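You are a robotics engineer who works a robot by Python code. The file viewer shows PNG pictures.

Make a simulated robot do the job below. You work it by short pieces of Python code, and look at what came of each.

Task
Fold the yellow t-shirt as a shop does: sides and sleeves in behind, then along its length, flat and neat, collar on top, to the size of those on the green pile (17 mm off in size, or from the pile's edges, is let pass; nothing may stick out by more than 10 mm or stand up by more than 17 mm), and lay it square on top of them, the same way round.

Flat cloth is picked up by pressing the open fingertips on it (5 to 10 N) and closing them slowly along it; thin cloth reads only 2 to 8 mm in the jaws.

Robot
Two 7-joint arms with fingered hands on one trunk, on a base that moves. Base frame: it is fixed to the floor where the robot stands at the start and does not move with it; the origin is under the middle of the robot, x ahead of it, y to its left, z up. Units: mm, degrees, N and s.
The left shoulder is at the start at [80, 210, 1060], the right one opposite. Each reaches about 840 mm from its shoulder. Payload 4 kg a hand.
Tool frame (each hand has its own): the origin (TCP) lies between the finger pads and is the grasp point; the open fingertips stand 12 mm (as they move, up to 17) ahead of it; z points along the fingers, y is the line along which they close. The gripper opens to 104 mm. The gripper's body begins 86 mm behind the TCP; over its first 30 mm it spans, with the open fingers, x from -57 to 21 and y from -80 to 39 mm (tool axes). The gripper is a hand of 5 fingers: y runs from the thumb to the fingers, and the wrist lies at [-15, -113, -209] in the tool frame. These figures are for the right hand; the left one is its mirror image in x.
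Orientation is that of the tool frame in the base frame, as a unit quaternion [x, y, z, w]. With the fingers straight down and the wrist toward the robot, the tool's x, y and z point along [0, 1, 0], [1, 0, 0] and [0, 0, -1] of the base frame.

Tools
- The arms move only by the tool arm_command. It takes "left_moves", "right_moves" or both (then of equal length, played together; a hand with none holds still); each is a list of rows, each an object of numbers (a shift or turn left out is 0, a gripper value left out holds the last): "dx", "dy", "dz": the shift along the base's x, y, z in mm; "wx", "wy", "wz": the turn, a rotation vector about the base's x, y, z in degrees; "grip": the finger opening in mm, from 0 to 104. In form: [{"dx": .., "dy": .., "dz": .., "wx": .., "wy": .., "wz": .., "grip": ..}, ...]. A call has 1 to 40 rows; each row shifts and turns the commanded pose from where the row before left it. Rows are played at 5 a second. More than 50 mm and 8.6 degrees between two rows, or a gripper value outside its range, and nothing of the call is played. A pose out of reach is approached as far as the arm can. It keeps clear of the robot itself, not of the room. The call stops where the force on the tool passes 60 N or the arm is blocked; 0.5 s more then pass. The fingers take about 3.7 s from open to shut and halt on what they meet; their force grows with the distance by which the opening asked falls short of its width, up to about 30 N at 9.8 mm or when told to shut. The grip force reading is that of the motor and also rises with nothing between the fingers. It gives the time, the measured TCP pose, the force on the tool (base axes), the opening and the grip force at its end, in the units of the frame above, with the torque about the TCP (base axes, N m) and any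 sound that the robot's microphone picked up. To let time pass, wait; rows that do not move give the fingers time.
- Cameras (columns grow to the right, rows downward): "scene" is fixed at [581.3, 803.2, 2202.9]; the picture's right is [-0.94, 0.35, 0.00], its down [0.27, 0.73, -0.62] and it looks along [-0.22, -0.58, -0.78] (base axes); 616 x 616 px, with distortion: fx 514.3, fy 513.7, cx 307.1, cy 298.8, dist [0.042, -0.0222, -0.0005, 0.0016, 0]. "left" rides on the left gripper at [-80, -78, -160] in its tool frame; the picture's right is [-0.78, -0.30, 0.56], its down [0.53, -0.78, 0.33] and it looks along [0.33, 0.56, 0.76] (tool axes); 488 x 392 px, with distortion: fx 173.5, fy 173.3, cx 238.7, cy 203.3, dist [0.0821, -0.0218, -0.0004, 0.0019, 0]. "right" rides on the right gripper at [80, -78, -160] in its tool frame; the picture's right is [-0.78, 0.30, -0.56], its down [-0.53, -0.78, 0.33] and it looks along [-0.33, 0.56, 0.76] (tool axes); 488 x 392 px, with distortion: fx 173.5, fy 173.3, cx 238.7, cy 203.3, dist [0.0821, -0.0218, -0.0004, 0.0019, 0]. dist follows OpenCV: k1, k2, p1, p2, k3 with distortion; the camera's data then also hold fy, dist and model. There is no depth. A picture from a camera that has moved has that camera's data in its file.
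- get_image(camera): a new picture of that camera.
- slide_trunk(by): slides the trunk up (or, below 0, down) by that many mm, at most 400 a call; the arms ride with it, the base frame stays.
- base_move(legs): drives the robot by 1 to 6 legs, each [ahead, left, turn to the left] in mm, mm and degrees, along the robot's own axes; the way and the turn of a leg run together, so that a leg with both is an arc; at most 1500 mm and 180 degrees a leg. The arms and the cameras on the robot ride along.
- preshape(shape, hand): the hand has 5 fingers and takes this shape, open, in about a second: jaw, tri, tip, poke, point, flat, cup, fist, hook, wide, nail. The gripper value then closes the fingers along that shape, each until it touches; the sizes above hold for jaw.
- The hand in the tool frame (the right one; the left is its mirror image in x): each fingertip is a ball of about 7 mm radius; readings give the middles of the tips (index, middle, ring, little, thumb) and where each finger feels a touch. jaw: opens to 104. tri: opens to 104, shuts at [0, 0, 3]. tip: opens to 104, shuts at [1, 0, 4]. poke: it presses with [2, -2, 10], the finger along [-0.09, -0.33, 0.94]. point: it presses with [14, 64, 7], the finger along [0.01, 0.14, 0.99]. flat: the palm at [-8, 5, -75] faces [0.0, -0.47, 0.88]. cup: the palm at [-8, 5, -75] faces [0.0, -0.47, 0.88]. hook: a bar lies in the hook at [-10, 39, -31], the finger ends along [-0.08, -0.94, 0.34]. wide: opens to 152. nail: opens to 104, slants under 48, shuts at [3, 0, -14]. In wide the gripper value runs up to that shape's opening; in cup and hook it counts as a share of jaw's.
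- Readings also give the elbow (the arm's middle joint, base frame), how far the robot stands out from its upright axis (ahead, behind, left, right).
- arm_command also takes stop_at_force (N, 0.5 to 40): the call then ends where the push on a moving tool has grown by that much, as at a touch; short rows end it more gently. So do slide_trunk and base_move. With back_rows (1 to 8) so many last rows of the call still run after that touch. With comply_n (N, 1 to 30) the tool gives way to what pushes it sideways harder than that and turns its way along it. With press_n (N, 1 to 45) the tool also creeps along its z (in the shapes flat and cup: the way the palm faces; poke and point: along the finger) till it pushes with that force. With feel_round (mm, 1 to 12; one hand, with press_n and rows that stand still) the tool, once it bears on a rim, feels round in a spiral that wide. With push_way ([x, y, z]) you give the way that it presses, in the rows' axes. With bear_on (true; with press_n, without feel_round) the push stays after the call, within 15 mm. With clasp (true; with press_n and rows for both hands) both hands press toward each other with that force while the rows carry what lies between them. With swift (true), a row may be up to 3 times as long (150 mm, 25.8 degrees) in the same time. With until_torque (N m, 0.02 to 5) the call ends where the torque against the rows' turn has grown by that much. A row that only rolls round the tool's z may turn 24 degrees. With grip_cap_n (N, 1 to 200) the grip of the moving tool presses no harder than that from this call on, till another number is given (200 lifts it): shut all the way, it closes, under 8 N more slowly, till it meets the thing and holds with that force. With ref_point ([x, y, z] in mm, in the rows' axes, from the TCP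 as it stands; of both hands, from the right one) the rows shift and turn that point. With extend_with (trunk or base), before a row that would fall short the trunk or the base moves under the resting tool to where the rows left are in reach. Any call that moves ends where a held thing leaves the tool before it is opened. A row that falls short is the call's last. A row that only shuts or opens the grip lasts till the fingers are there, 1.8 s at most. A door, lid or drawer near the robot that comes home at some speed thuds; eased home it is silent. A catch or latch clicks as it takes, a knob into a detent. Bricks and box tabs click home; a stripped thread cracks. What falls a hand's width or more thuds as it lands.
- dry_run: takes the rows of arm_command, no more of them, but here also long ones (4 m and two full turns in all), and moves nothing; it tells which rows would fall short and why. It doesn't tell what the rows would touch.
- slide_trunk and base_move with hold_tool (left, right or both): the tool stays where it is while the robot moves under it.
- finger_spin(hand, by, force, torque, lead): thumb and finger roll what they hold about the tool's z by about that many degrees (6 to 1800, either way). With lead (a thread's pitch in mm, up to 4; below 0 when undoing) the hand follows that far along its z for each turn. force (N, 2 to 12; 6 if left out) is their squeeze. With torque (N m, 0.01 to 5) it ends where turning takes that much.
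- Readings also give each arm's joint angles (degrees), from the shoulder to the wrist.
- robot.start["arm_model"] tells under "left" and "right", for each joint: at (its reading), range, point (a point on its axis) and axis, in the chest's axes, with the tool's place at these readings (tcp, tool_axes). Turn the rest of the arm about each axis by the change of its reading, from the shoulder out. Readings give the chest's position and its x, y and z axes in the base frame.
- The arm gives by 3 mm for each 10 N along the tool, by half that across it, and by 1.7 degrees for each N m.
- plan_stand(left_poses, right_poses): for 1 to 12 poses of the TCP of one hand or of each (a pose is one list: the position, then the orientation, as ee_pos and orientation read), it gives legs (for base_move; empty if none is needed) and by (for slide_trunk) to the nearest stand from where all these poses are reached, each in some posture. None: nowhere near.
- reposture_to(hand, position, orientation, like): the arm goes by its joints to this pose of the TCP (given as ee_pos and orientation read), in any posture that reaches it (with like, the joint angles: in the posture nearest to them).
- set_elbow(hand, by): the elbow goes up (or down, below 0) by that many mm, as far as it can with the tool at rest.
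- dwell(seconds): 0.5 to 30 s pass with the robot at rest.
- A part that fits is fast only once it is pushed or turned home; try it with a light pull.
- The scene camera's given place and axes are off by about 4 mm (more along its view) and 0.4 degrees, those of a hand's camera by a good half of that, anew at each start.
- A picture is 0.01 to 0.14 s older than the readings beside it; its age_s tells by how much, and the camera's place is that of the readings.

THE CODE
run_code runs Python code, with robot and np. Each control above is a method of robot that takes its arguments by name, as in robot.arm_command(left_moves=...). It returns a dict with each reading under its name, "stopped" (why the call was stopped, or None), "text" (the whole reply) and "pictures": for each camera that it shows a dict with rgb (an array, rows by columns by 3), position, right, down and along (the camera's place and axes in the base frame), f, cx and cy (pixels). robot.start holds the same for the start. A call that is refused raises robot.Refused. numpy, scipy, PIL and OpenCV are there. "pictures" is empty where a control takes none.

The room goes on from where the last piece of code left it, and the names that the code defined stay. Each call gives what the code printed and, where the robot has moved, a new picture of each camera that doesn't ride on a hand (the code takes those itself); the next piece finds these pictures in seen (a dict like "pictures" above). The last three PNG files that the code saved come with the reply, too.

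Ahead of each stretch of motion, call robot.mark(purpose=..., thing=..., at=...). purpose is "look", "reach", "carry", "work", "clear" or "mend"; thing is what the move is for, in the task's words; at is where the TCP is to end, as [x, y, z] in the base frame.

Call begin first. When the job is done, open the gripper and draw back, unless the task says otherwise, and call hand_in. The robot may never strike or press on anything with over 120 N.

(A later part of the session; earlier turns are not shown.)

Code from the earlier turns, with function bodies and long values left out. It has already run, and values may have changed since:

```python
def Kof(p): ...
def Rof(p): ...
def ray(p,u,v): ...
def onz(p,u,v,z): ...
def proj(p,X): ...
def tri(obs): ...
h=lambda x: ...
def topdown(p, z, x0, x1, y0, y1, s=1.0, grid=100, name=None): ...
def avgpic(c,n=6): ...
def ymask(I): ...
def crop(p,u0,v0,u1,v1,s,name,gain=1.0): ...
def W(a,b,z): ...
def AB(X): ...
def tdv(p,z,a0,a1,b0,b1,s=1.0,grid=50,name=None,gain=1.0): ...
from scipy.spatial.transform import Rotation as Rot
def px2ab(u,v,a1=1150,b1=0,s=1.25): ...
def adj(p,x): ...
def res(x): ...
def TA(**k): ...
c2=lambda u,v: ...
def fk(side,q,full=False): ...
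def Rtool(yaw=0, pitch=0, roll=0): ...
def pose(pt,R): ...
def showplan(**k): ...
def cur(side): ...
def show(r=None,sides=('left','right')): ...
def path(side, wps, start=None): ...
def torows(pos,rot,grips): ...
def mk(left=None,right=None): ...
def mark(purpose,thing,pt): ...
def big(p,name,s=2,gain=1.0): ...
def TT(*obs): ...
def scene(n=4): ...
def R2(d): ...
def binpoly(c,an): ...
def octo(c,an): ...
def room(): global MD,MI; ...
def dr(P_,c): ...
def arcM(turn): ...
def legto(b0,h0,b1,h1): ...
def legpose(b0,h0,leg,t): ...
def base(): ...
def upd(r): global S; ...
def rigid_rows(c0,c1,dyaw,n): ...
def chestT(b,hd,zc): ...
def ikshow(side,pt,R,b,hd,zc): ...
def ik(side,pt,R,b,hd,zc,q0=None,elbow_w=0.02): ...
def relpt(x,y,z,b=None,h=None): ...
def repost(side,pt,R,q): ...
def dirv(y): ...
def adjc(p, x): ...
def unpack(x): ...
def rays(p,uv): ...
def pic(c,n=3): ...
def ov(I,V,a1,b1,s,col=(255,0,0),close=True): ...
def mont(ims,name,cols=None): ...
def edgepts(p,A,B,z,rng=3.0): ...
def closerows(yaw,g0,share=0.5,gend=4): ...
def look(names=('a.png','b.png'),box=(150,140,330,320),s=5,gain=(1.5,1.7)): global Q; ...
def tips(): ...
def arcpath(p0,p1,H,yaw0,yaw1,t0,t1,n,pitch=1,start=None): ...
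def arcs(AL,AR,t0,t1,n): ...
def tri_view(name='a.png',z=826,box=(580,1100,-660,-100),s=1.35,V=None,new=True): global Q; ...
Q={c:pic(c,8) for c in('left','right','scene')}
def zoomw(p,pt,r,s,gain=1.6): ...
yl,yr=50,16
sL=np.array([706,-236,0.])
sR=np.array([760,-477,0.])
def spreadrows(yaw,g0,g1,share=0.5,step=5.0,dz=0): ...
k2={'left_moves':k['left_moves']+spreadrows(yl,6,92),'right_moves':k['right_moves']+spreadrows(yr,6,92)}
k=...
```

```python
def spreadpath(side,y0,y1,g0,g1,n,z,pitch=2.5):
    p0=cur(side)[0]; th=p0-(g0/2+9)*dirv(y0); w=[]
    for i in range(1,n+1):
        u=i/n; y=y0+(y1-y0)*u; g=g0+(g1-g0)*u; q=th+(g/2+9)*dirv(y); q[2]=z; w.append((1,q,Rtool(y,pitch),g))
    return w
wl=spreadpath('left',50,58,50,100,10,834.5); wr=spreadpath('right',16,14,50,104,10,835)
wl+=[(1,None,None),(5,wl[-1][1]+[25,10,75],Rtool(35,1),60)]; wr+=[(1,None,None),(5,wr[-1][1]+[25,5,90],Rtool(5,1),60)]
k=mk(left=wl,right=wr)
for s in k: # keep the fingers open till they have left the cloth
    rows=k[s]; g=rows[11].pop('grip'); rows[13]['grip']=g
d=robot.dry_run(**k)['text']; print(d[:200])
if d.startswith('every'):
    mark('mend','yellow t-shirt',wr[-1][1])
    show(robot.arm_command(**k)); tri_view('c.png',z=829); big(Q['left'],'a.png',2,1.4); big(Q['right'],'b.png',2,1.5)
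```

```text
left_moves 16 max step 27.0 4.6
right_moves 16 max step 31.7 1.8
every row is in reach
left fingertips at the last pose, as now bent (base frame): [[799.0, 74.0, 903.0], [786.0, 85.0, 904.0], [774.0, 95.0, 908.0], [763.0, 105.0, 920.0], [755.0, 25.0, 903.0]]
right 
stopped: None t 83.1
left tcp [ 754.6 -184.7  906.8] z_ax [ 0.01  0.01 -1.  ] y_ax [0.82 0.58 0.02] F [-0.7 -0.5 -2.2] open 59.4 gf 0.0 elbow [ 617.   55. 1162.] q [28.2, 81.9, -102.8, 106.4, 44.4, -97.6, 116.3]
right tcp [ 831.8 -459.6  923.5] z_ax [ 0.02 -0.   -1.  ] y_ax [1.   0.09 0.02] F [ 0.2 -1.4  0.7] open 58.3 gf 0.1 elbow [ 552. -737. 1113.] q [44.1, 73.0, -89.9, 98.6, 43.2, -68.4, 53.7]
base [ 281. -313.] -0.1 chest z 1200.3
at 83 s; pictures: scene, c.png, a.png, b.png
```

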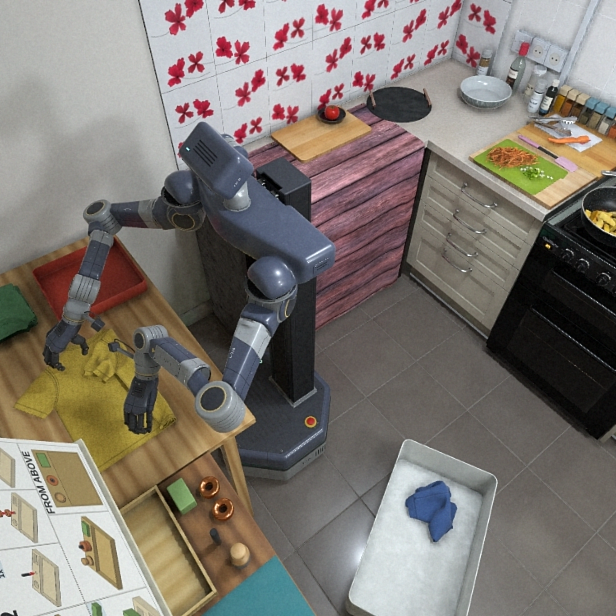

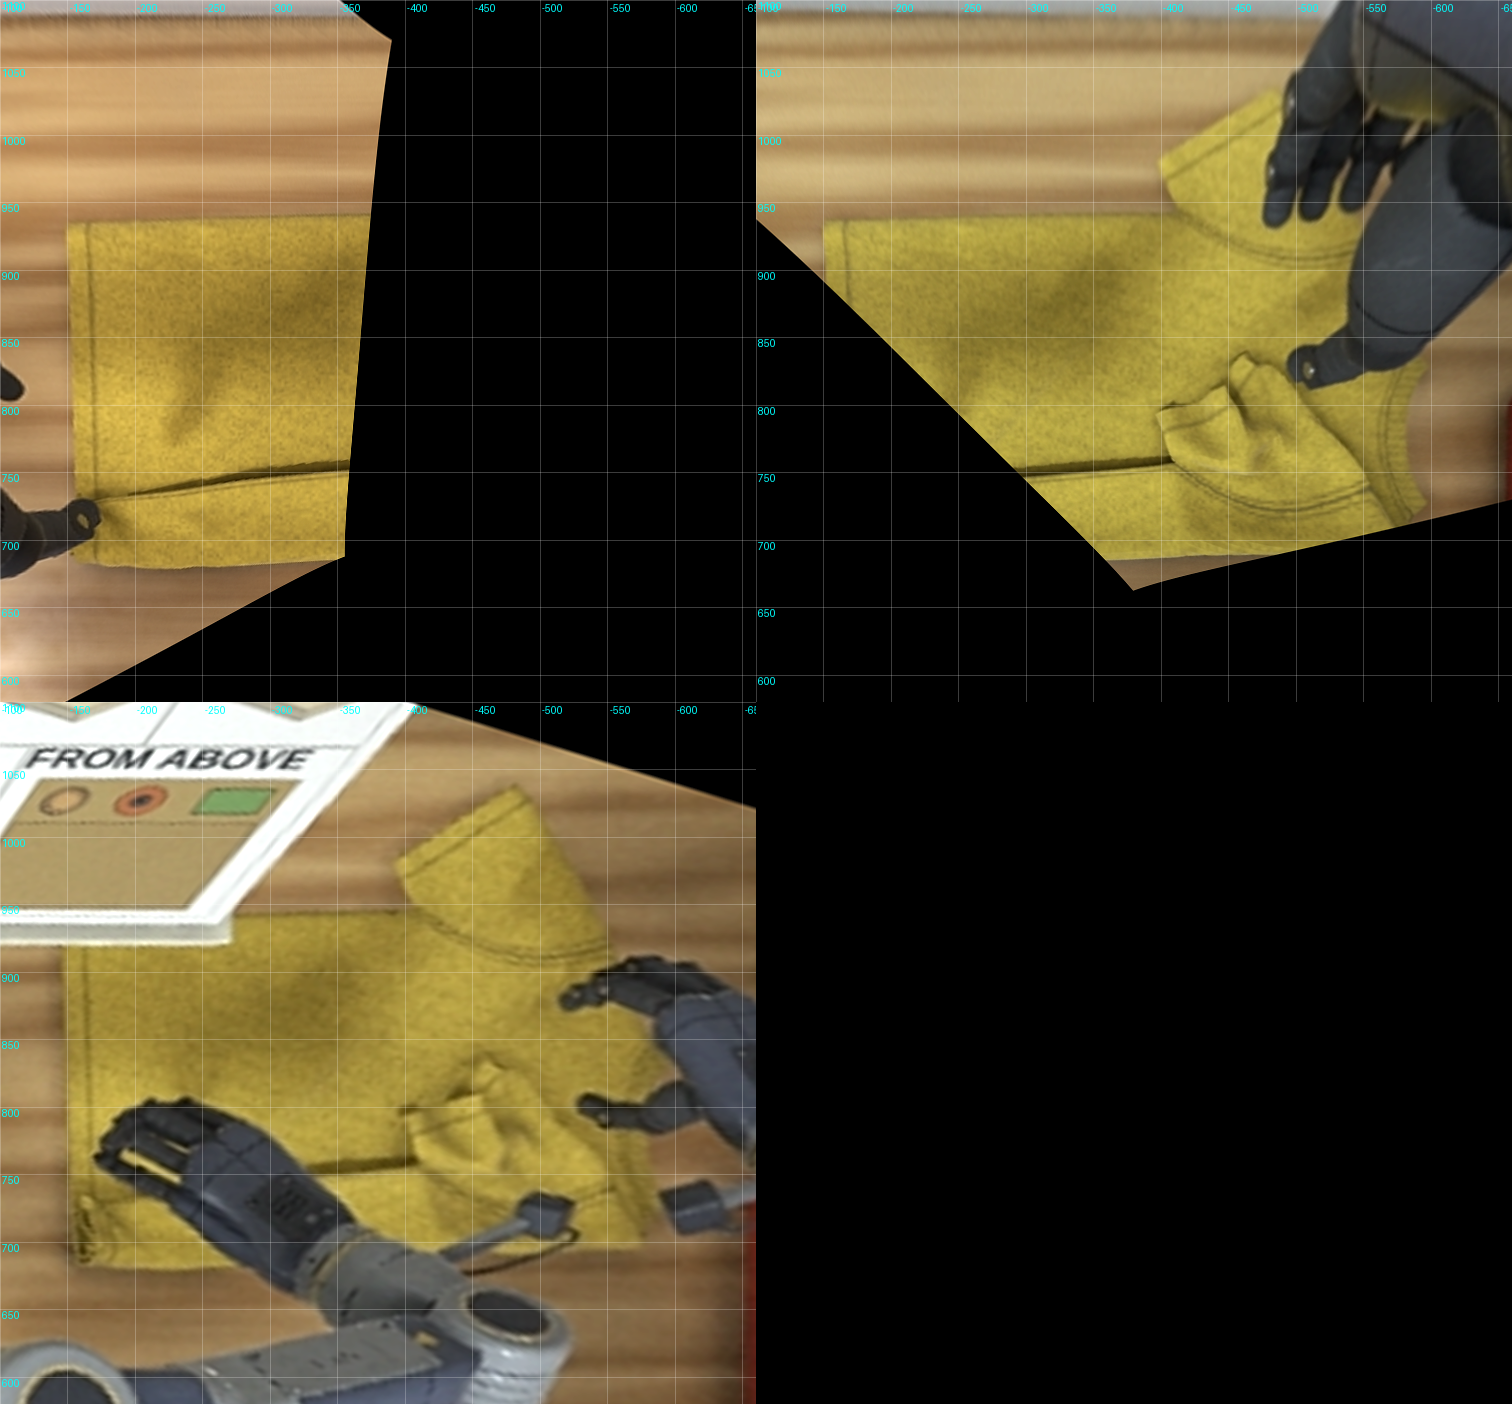

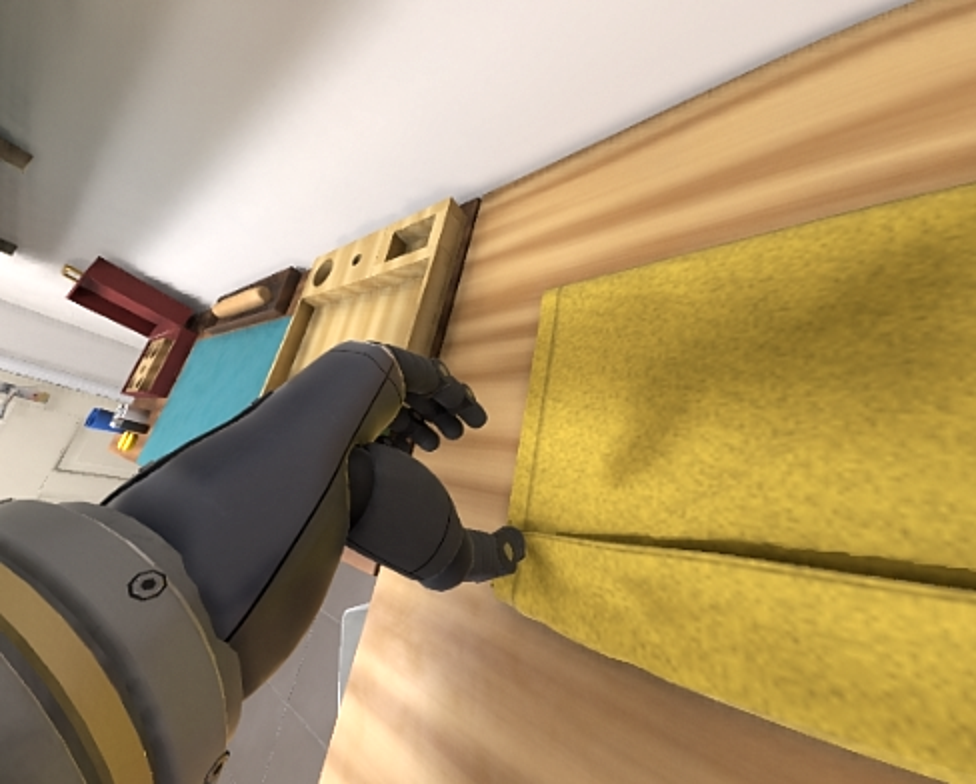

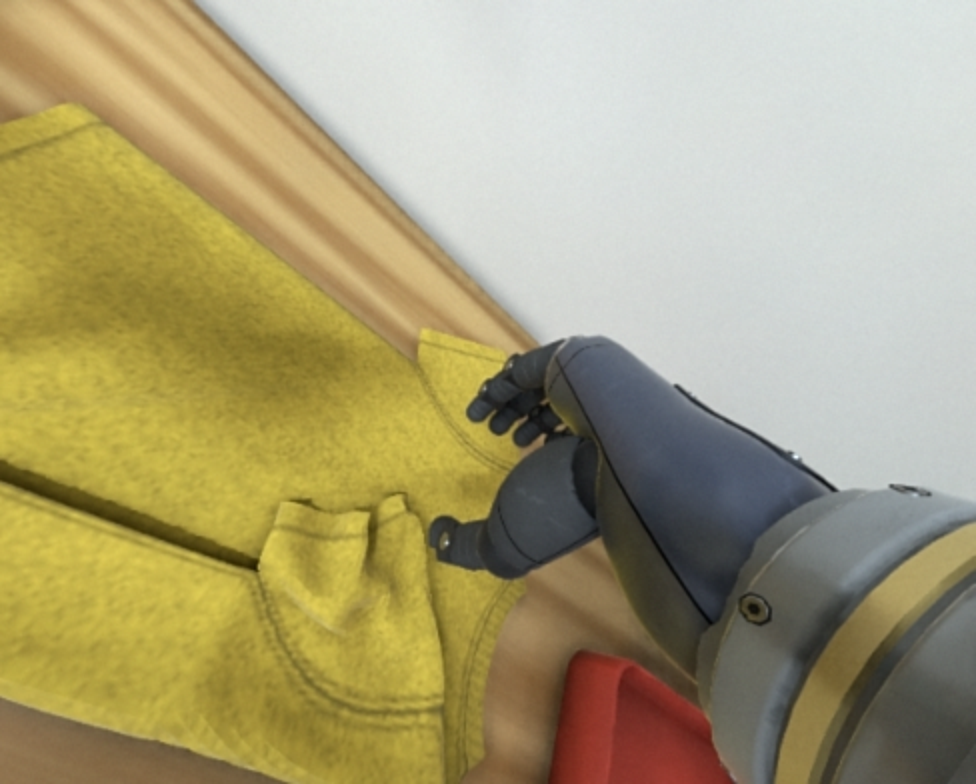

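```python
b0,h0=base()
mark('reach','yellow t-shirt',cur('right')[0]+[55,-5,0])
show(robot.base_move(legs=[legto(b0,h0,(336,-318),0)]))
k=mk(left=[(8,(915,-210,900),Rtool(0,1),22)],right=[(8,(990,-468,905),Rtool(25,1),22)])
d=robot.dry_run(**k)['text']; print(d[:200])
if d.startswith('every'):
    mark('reach','yellow t-shirt',(1012,-471,834))
    show(robot.arm_command(**k)); tri_view('c.png',z=826,box=(640,1090,-640,-120),s=1.5)
```

```text
stopped: None t 84.7
left tcp [ 808.8 -190.3  907. ] z_ax [ 0.02  0.01 -1.  ] y_ax [0.82 0.57 0.02] F [ 0.5 -1.8 -0.6] open 59.8 gf 0.2 elbow [ 672.   50. 1162.] q [28.3, 81.8, -102.9, 106.8, 44.0, -97.6, 116.4]
right tcp [ 886.5 -464.9  922.7] z_ax [ 0.02 -0.   -1.  ] y_ax [1.   0.09 0.02] F [-0.1 -1.1  1.7] open 59.4 gf 0.0 elbow [ 606. -742. 1112.] q [44.2, 72.9, -90.0, 98.7, 43.1, -68.3, 53.7]
base [ 334. -318.] -0.4 chest z 1200.4
left_moves 8 max step 16.7 4.4
right_moves 8 max step 16.2 2.5
every row is in reach
left fingertips at the last pose, as now bent (base frame): [[973.0, 83.0, 897.0], [968.0, 99.0, 897.0], [963.0, 115.0, 901.0], [958.0, 128.0, 912.0], [901.0, 66.0, 896.0]]
right
stopped: None t 86.9
left tcp [ 915.3 -210.   900.4] z_ax [ 0.02  0.   -1.  ] y_ax [1.   0.   0.02] F [-0.8  0.1 -2. ] open 21.2 gf 0.1 elbow [ 664.   65. 1181.] q [31.7, 85.3, -104.1, 89.6, 47.4, -60.5, 74.3]
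right tcp [ 990.9 -467.9  905.2] z_ax [ 0.02  0.01 -1.  ] y_ax [0.91 0.42 0.02] F [ 0.7 -1.3 -0.3] open 21.6 gf 0.1 elbow [ 643. -706. 1116.] q [34.0, 74.1, -84.7, 66.7, 67.8, -50.4, 9.0]
base [ 334. -318.] -0.4 chest z 1200.2
at 87 s; pictures: scene, c.png
```

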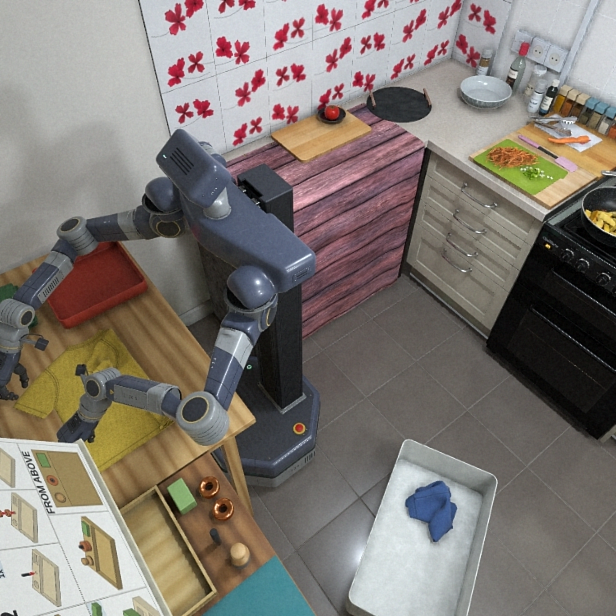

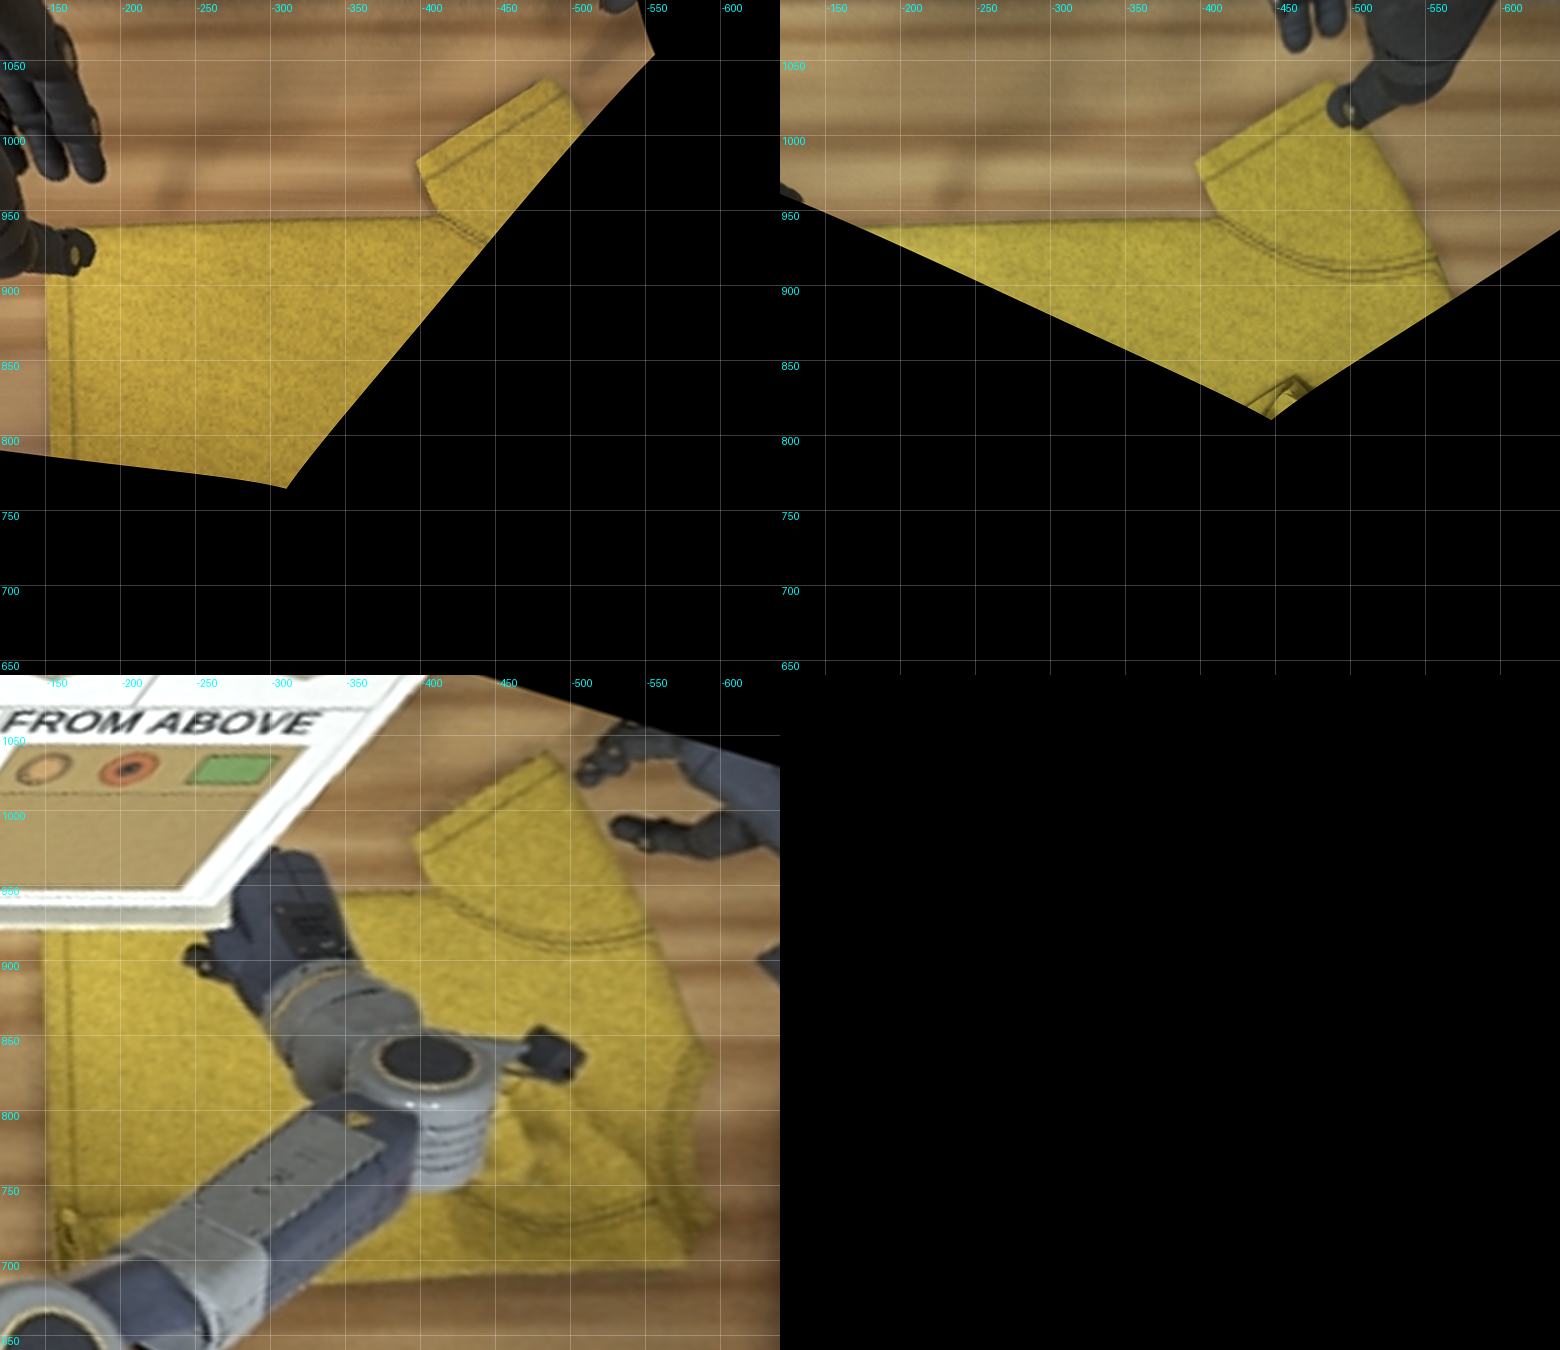

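```python
yl,yr=0,32
k=mk(left=[(5,(924,-210,846),Rtool(yl,0)),(4,(924,-210,832.5),None)],right=[(5,(1012,-472,847),Rtool(yr,0)),(4,(1012,-472,832.5),None)])
d=robot.dry_run(**k)['text']; print(d[:100])
if d.startswith('every'):
    mark('reach','yellow t-shirt',(1012,-472,833))
    show(robot.arm_command(**k)); tips(); look()
```

```text
left_moves 9 max step 14.7 0.2
right_moves 9 max step 16.8 1.4
every row is in reach
left fingertips at the last pose, as now bent (base frame): [[963.0, 79.0, 828
stopped: None t 88.9
left tcp [ 923.7 -209.6  833.7] z_ax [ 0.   -0.01 -1.  ] y_ax [ 1.   -0.01  0.  ] F [-0.7  0.1  2.2] open 21.2 gf 0.1 elbow [ 666.   54. 1143.] q [29.7, 77.4, -108.6, 81.6, 41.4, -53.4, 74.7]
right tcp [1011.3 -471.7  833.5] z_ax [ 0.  0. -1.] y_ax [0.85 0.53 0.  ] F [-0.2 -1.1  3.3] open 21.6 gf 0.1 elbow [ 652. -673. 1086.] q [27.3, 67.8, -83.1, 49.3, 77.0, -44.3, -13.9]
base [ 334. -318.] -0.4 chest z 1201.4
left [[-5.9, 17.7, 3.9], [11.7, 17.2, 3.4], [27.6, 19.0, 0.0], [42.7, 20.8, -11.8], [0.5, -18.8, 3.2]] None
right [[6.2, 18.4, 3.5], [-11.1, 18.1, 3.7], [-28.1, 19.6, 0.2], [-42.7, 21.1, -12.1], [-0.3, -19.1, 3.1]] None
at 89 s; pictures: scene, a.png, b.png
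```

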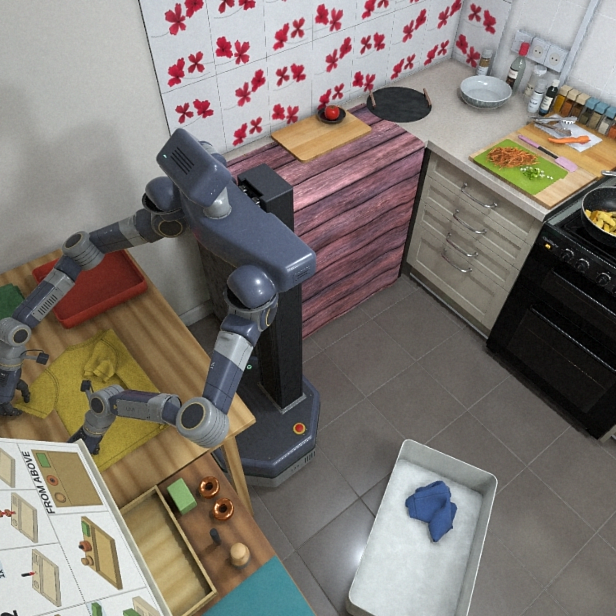

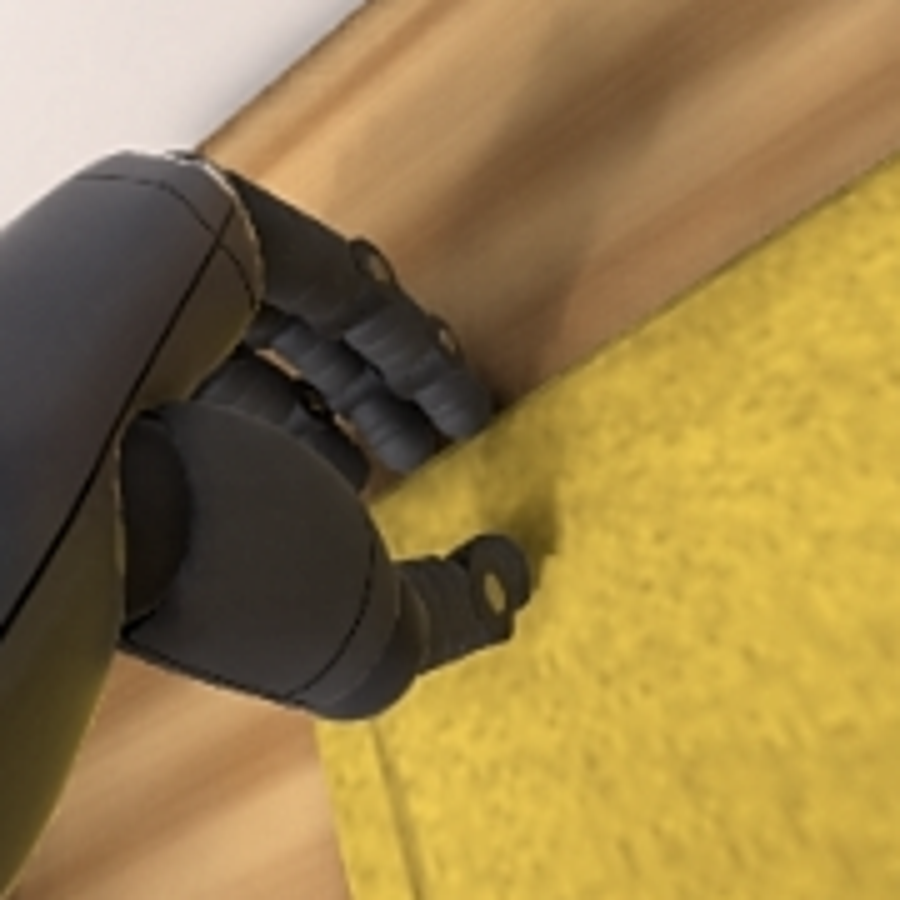

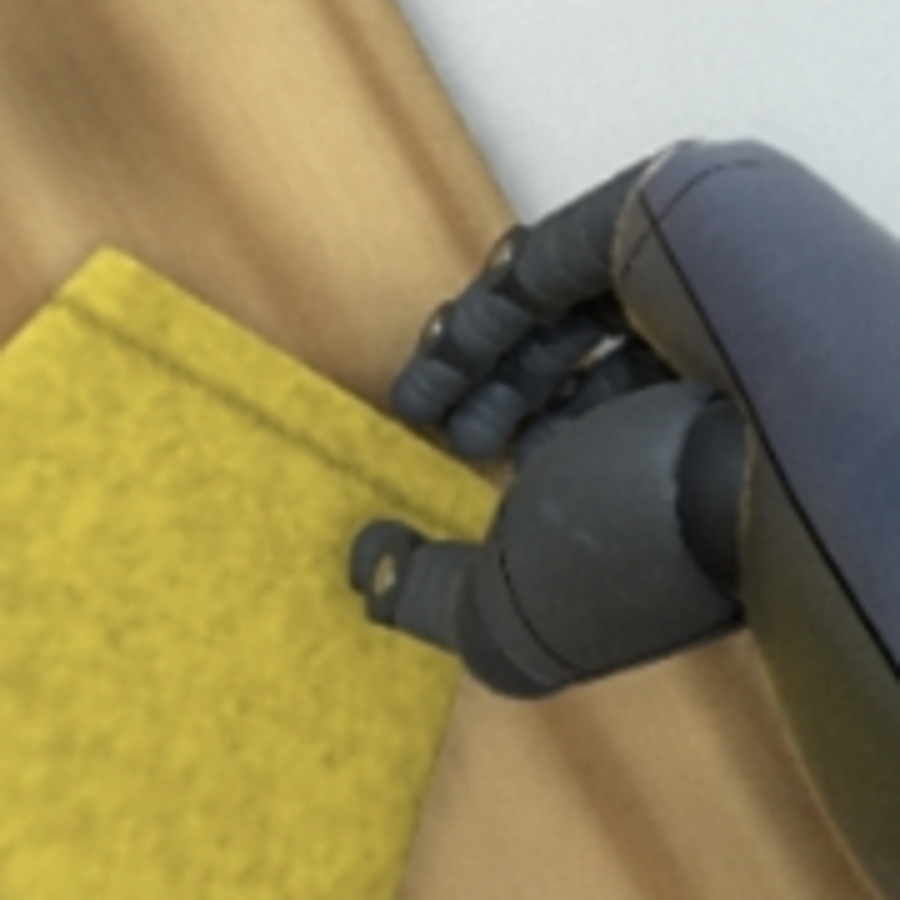

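```python
mark('reach','yellow t-shirt',(1004,-477,833))
show(robot.arm_command(left_moves=[{}]*2+closerows(yl,22,-0.5),right_moves=[{}]*2+closerows(yr,22,-0.5),press_n=6,grip_cap_n=12)); tips(); look()
```

```text
stopped: None t 91.4
left tcp [ 915.8 -209.6  831.6] z_ax [ 0.   -0.01 -1.  ] y_ax [ 1. -0.  0.] F [ 2.5 -1.   7.7] open 7.9 gf 12.0 elbow [ 662.   56. 1139.] q [30.4, 76.7, -108.8, 83.2, 39.6, -54.3, 76.1]
right tcp [1004.6 -475.7  830.8] z_ax [ 0.  0. -1.] y_ax [0.85 0.53 0.  ] F [ 1.5 -0.7  6.7] open 9.4 gf 12.3 elbow [ 646. -680. 1082.] q [29.2, 66.9, -83.4, 51.4, 76.1, -44.0, -13.5]
base [ 334. -318.] -0.4 chest z 1201.4
left [[-6.7, 9.8, 3.3], [11.3, 9.1, 2.7], [27.9, 7.4, -0.1], [42.7, 9.2, -12.1], [-0.8, -4.2, 0.0]] [[-10.4, 9.6, 10.9], None, None, None, None]
right [[5.8, 9.0, 3.3], [-11.4, 9.6, 3.2], [-27.9, 8.1, 0.0], [-41.9, 10.1, -12.8], [1.1, -0.5, -0.4]] [[10.3, 9.6, 11.1], None, None, None, None]
at 91 s; pictures: scene, a.png, b.png
```

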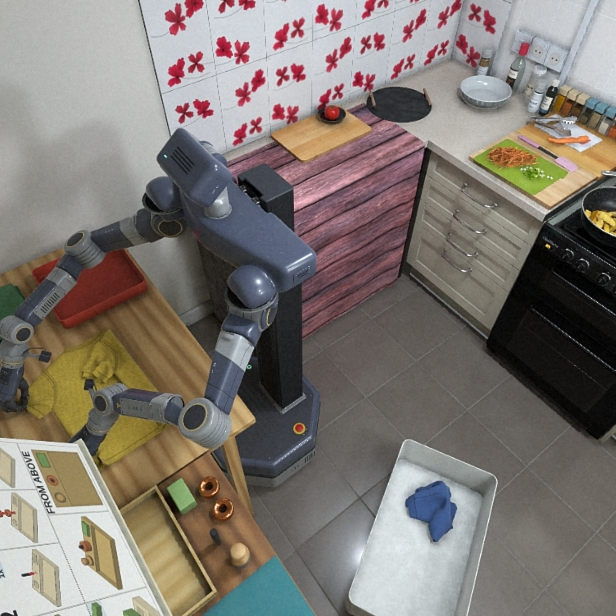

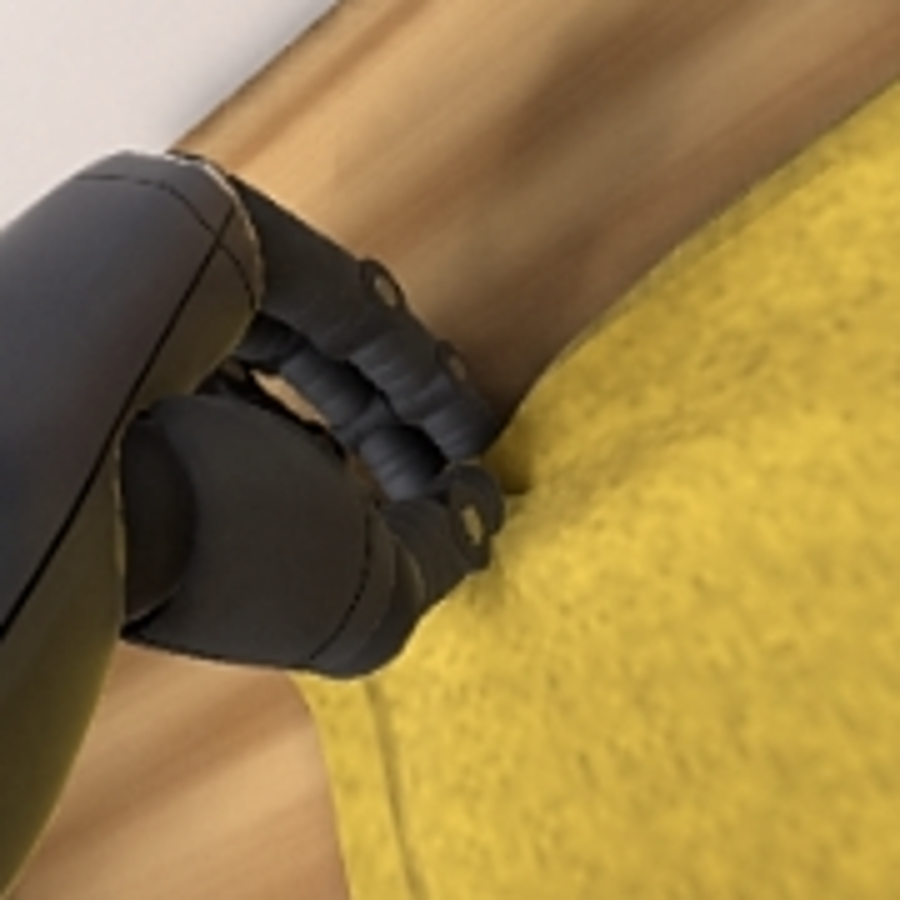

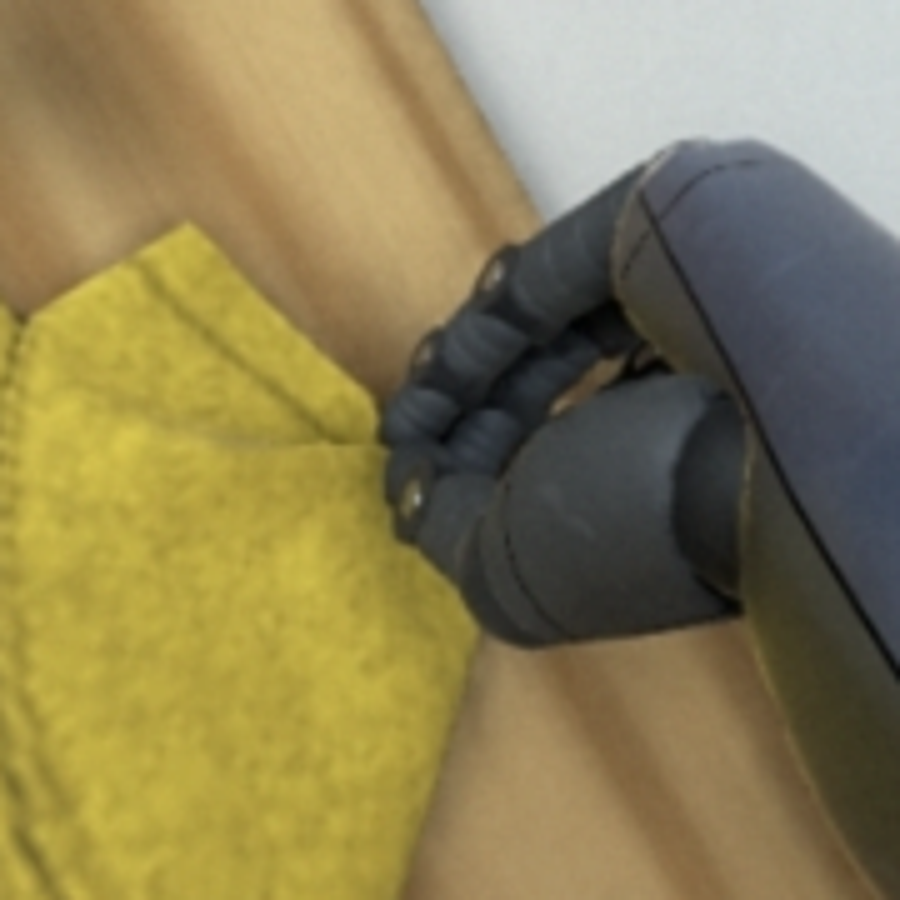

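```python
tri_view('c.png',z=826,box=(640,1090,-640,-120),s=1.5)
```

```text
at 91 s; pictures: c.png
```

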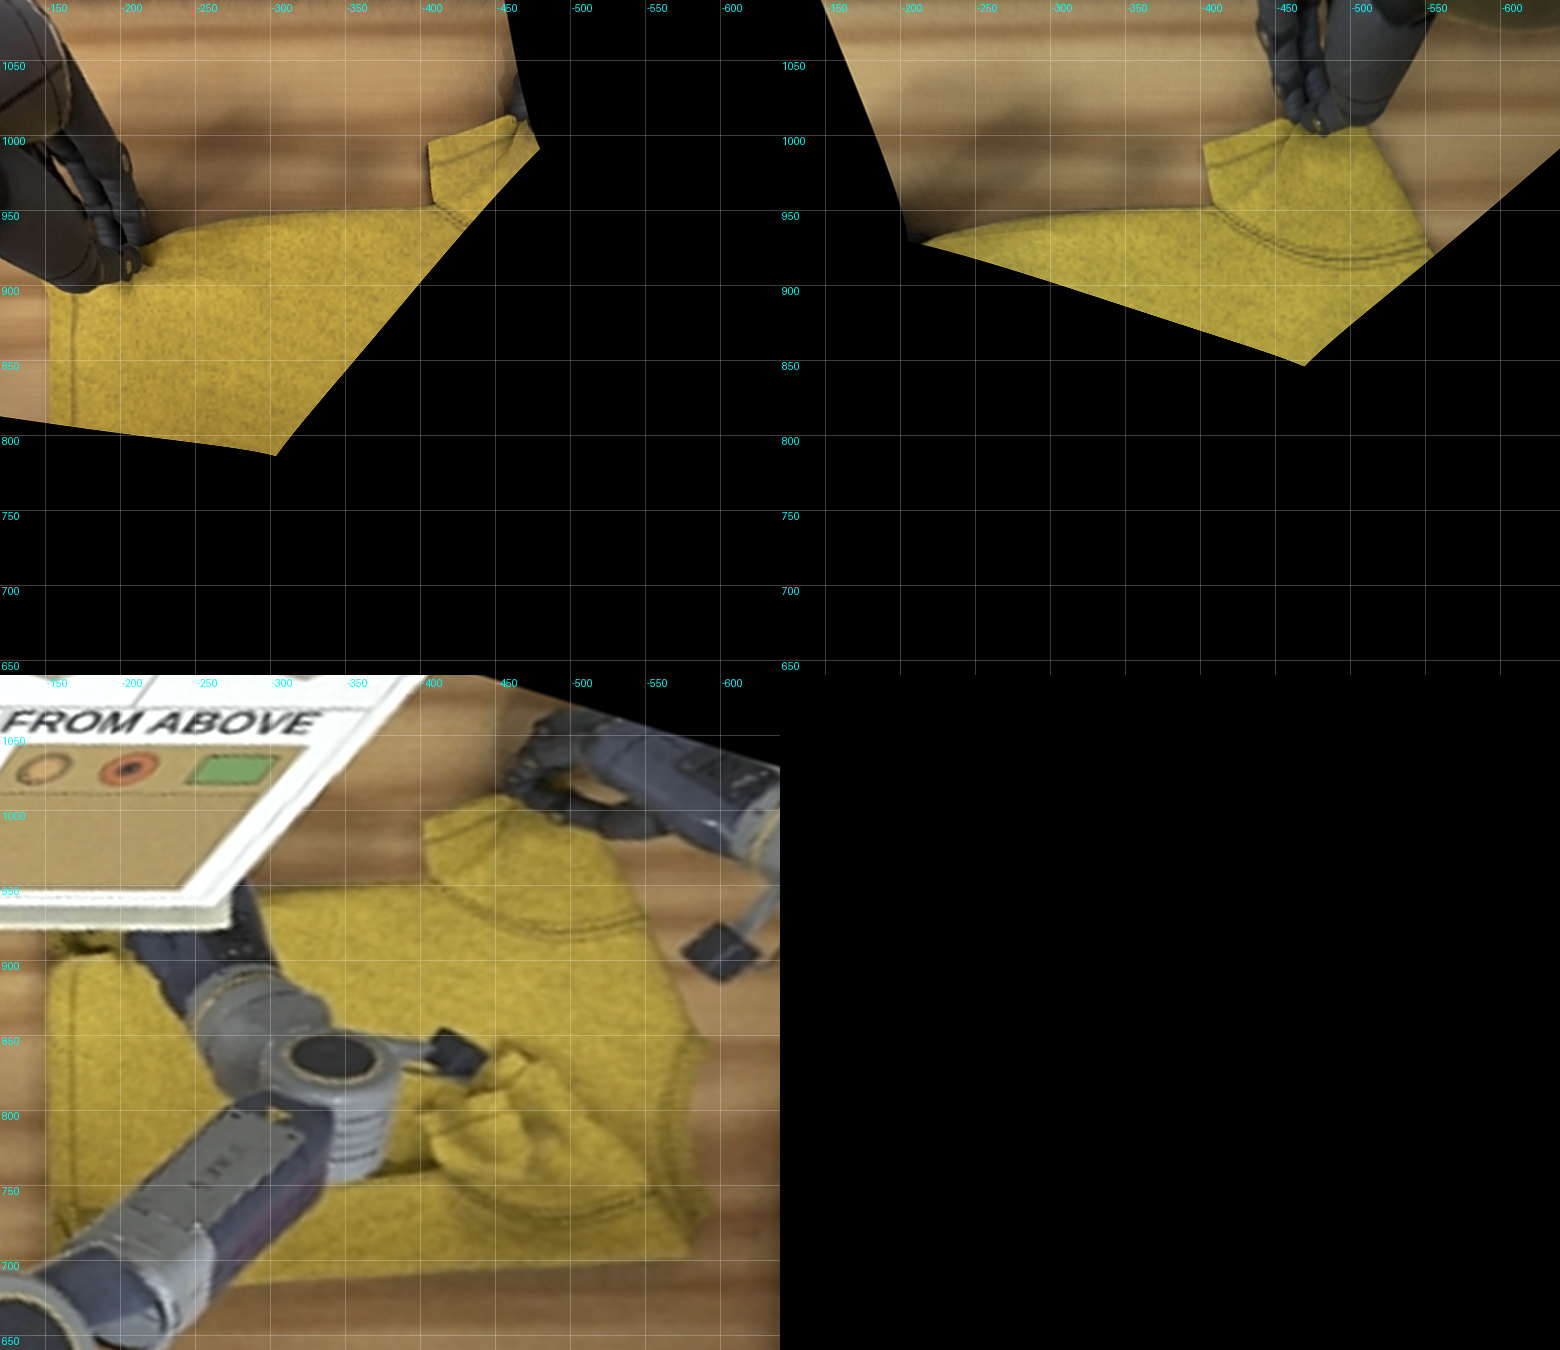

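```python
def arcpath(p0,p1,H,yaw0,yaw1,pitch1,t0,t1,n,start=None):
    us=np.linspace(0,1,n+1); us=0.5*us+0.5*(3*us**2-2*us**3); ts=t0+(t1-t0)*us
    p0=np.array(p0,float);p1=np.array(p1,float)
    w=(1-np.cos(np.pi*ts))/2
    pos=p0+(p1-p0)*w[:,None]; pos[:,2]+=H*np.sin(np.pi*ts)
    rot=Rot.from_matrix(np.array([Rtool(yaw0+(yaw1-yaw0)*t,pitch1*t*t) for t in ts]))
    if start is not None:
        e=start[0]-pos[0]; pos=pos+e*(1-us)[:,None]
        er=(Rot.from_matrix(start[1])*rot[0].inv()).as_rotvec(); rot=Rot.from_rotvec(er*(1-us)[:,None])*rot
    return pos,rot,[None]*(n+1)
AL=(cur('left')[0],(804,-214,843),50,0,0,25); AR=(cur('right')[0],(748,-486,848),112,32,-26,25)
kk=arcs(AL,AR,0,1,22); print(robot.dry_run(**kk)['text'][:300])
k=arcs(AL,AR,0,0.5,11)
mark('work','yellow t-shirt',(748,-486,848))
show(robot.arm_command(**k)); tips(); look(box=None)
```

```text
left_moves max step 10.1 1.9
right_moves max step 23.0 3.6
every row is in reach
left fingertips at the last pose, as now bent (base frame): [[842.0, 36.0, 840.0], [836.0, 52.0, 840.0], [828.0, 67.0, 842.0], [821.0, 80.0, 854.0], [827.0, 37.0, 837.0]]
right fingertips at the last pose, as now bent (base frame): [[870.0, -234.0, 846.0], [868.0, -251.0, 847.0
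left_moves max step 9.9 0.9
right_moves max step 22.2 3.3
stopped: None t 94.1
left tcp [ 858.8 -211.9  883.3] z_ax [ 0.1   0.   -0.99] y_ax [ 0.99 -0.    0.1 ] F [ 1.1 -0.7 -1. ] open 6.8 gf 12.1 elbow [ 646.   84. 1155.] q [36.6, 80.0, -108.6, 103.8, 30.4, -66.2, 86.9]
right tcp [ 875.5 -482.1  948. ] z_ax [ 0.11  0.   -0.99] y_ax [0.99 0.05 0.11] F [ 0.4 -0.  -0.2] open 6.8 gf 11.9 elbow [ 584. -759. 1110.] q [49.7, 72.4, -89.0, 106.1, 38.2, -69.8, 56.7]
base [ 334. -318.] -0.4 chest z 1200.7
left [[-5.9, 10.4, 3.4], [10.8, 7.7, 2.0], [27.8, 4.8, -0.2], [41.5, 7.5, -11.9], [-0.8, -4.2, 0.0]] None
right [[5.8, 9.0, 3.3], [-11.4, 9.0, 2.9], [-28.5, 6.3, -0.1], [-42.3, 8.0, -13.5], [1.2, 0.3, -1.0]] None
at 94 s; pictures: scene, a.png, b.png
```

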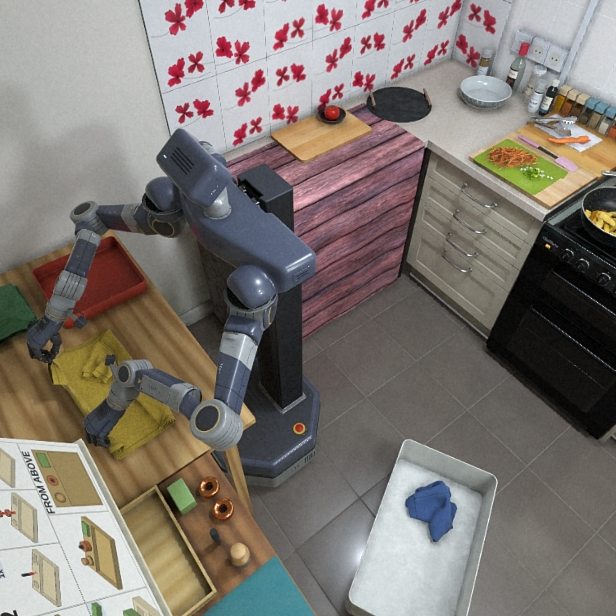

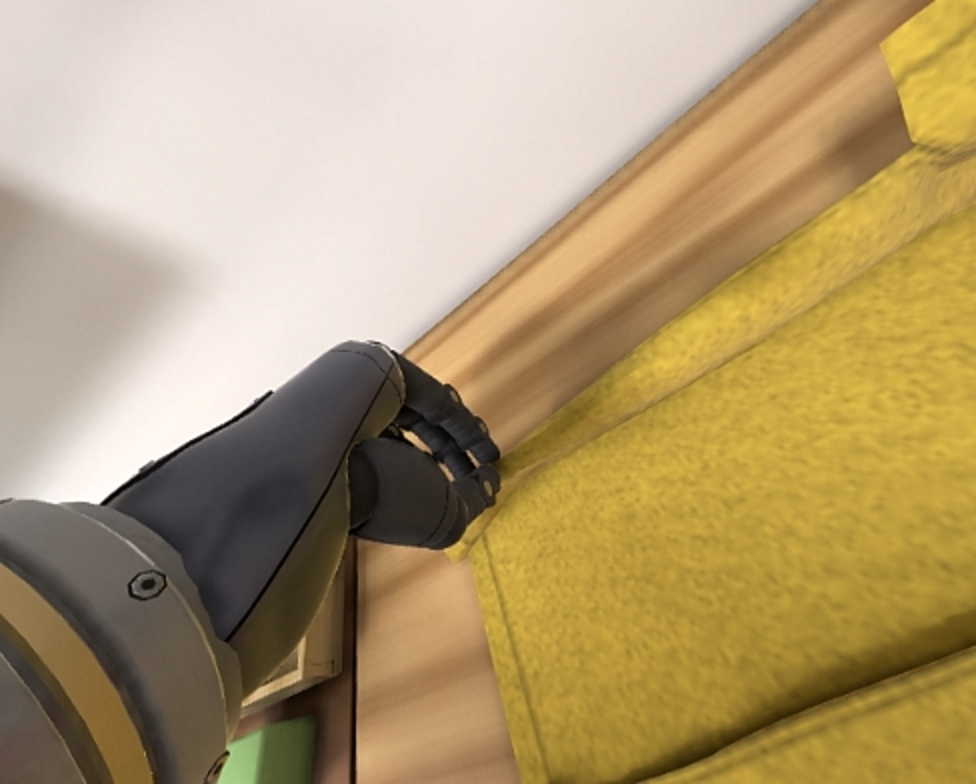

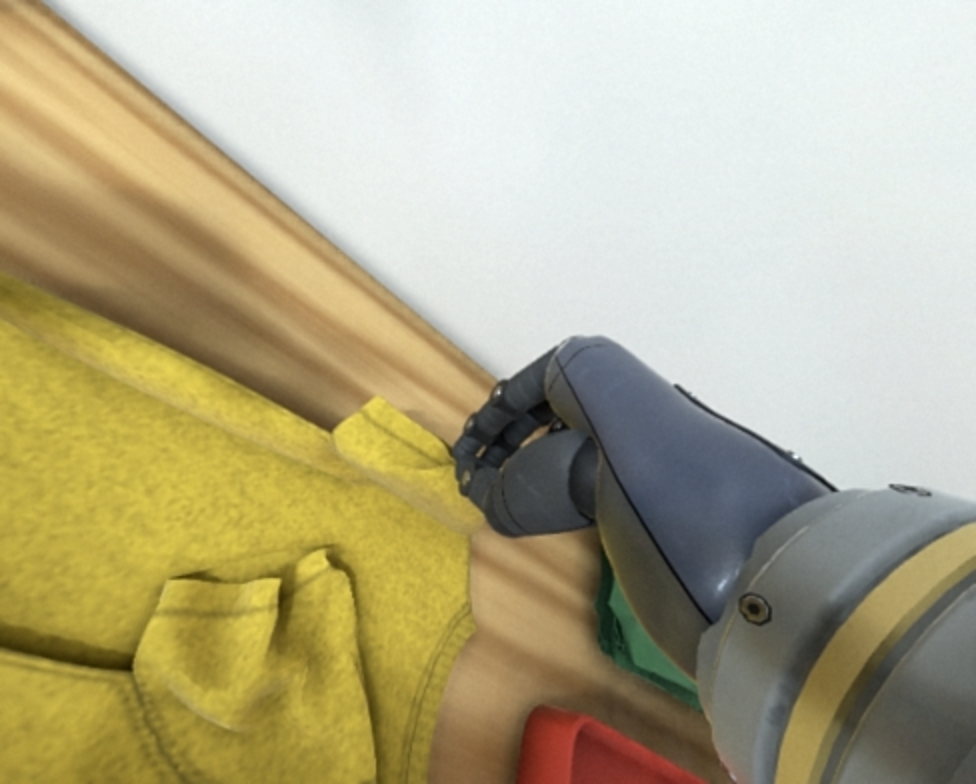

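```python
k=arcs(AL,AR,0.5,1,12)
mark('work','yellow t-shirt',(748,-486,848))
show(robot.arm_command(**k)); tri_view('c.png',z=828,box=(620,960,-640,-120),s=1.5); big(Q['left'],'a.png',2,1.4); big(Q['right'],'b.png',2,1.5)
```

```text
left_moves max step 8.0 2.1
right_moves max step 18.9 3.6
stopped: None t 97.1
left tcp [ 803.9 -214.4  842.8] z_ax [ 0.42 -0.01 -0.91] y_ax [0.91 0.   0.42] F [ 0.3 -0.6  1.7] open 6.8 gf 11.7 elbow [ 623.   83. 1089.] q [40.0, 65.9, -129.5, 111.9, -14.4, -79.0, 110.3]
right tcp [ 747.4 -485.5  848.5] z_ax [ 0.38 -0.18 -0.91] y_ax [ 0.82 -0.39  0.42] F [ 0.5 -0.8 -0.3] open 6.8 gf 12.6 elbow [ 547. -716. 1007.] q [51.0, 47.5, -128.4, 116.8, -23.4, -104.1, 104.7]
base [ 334. -318.] -0.4 chest z 1200.2
at 97 s; pictures: scene, c.png, a.png, b.png
```

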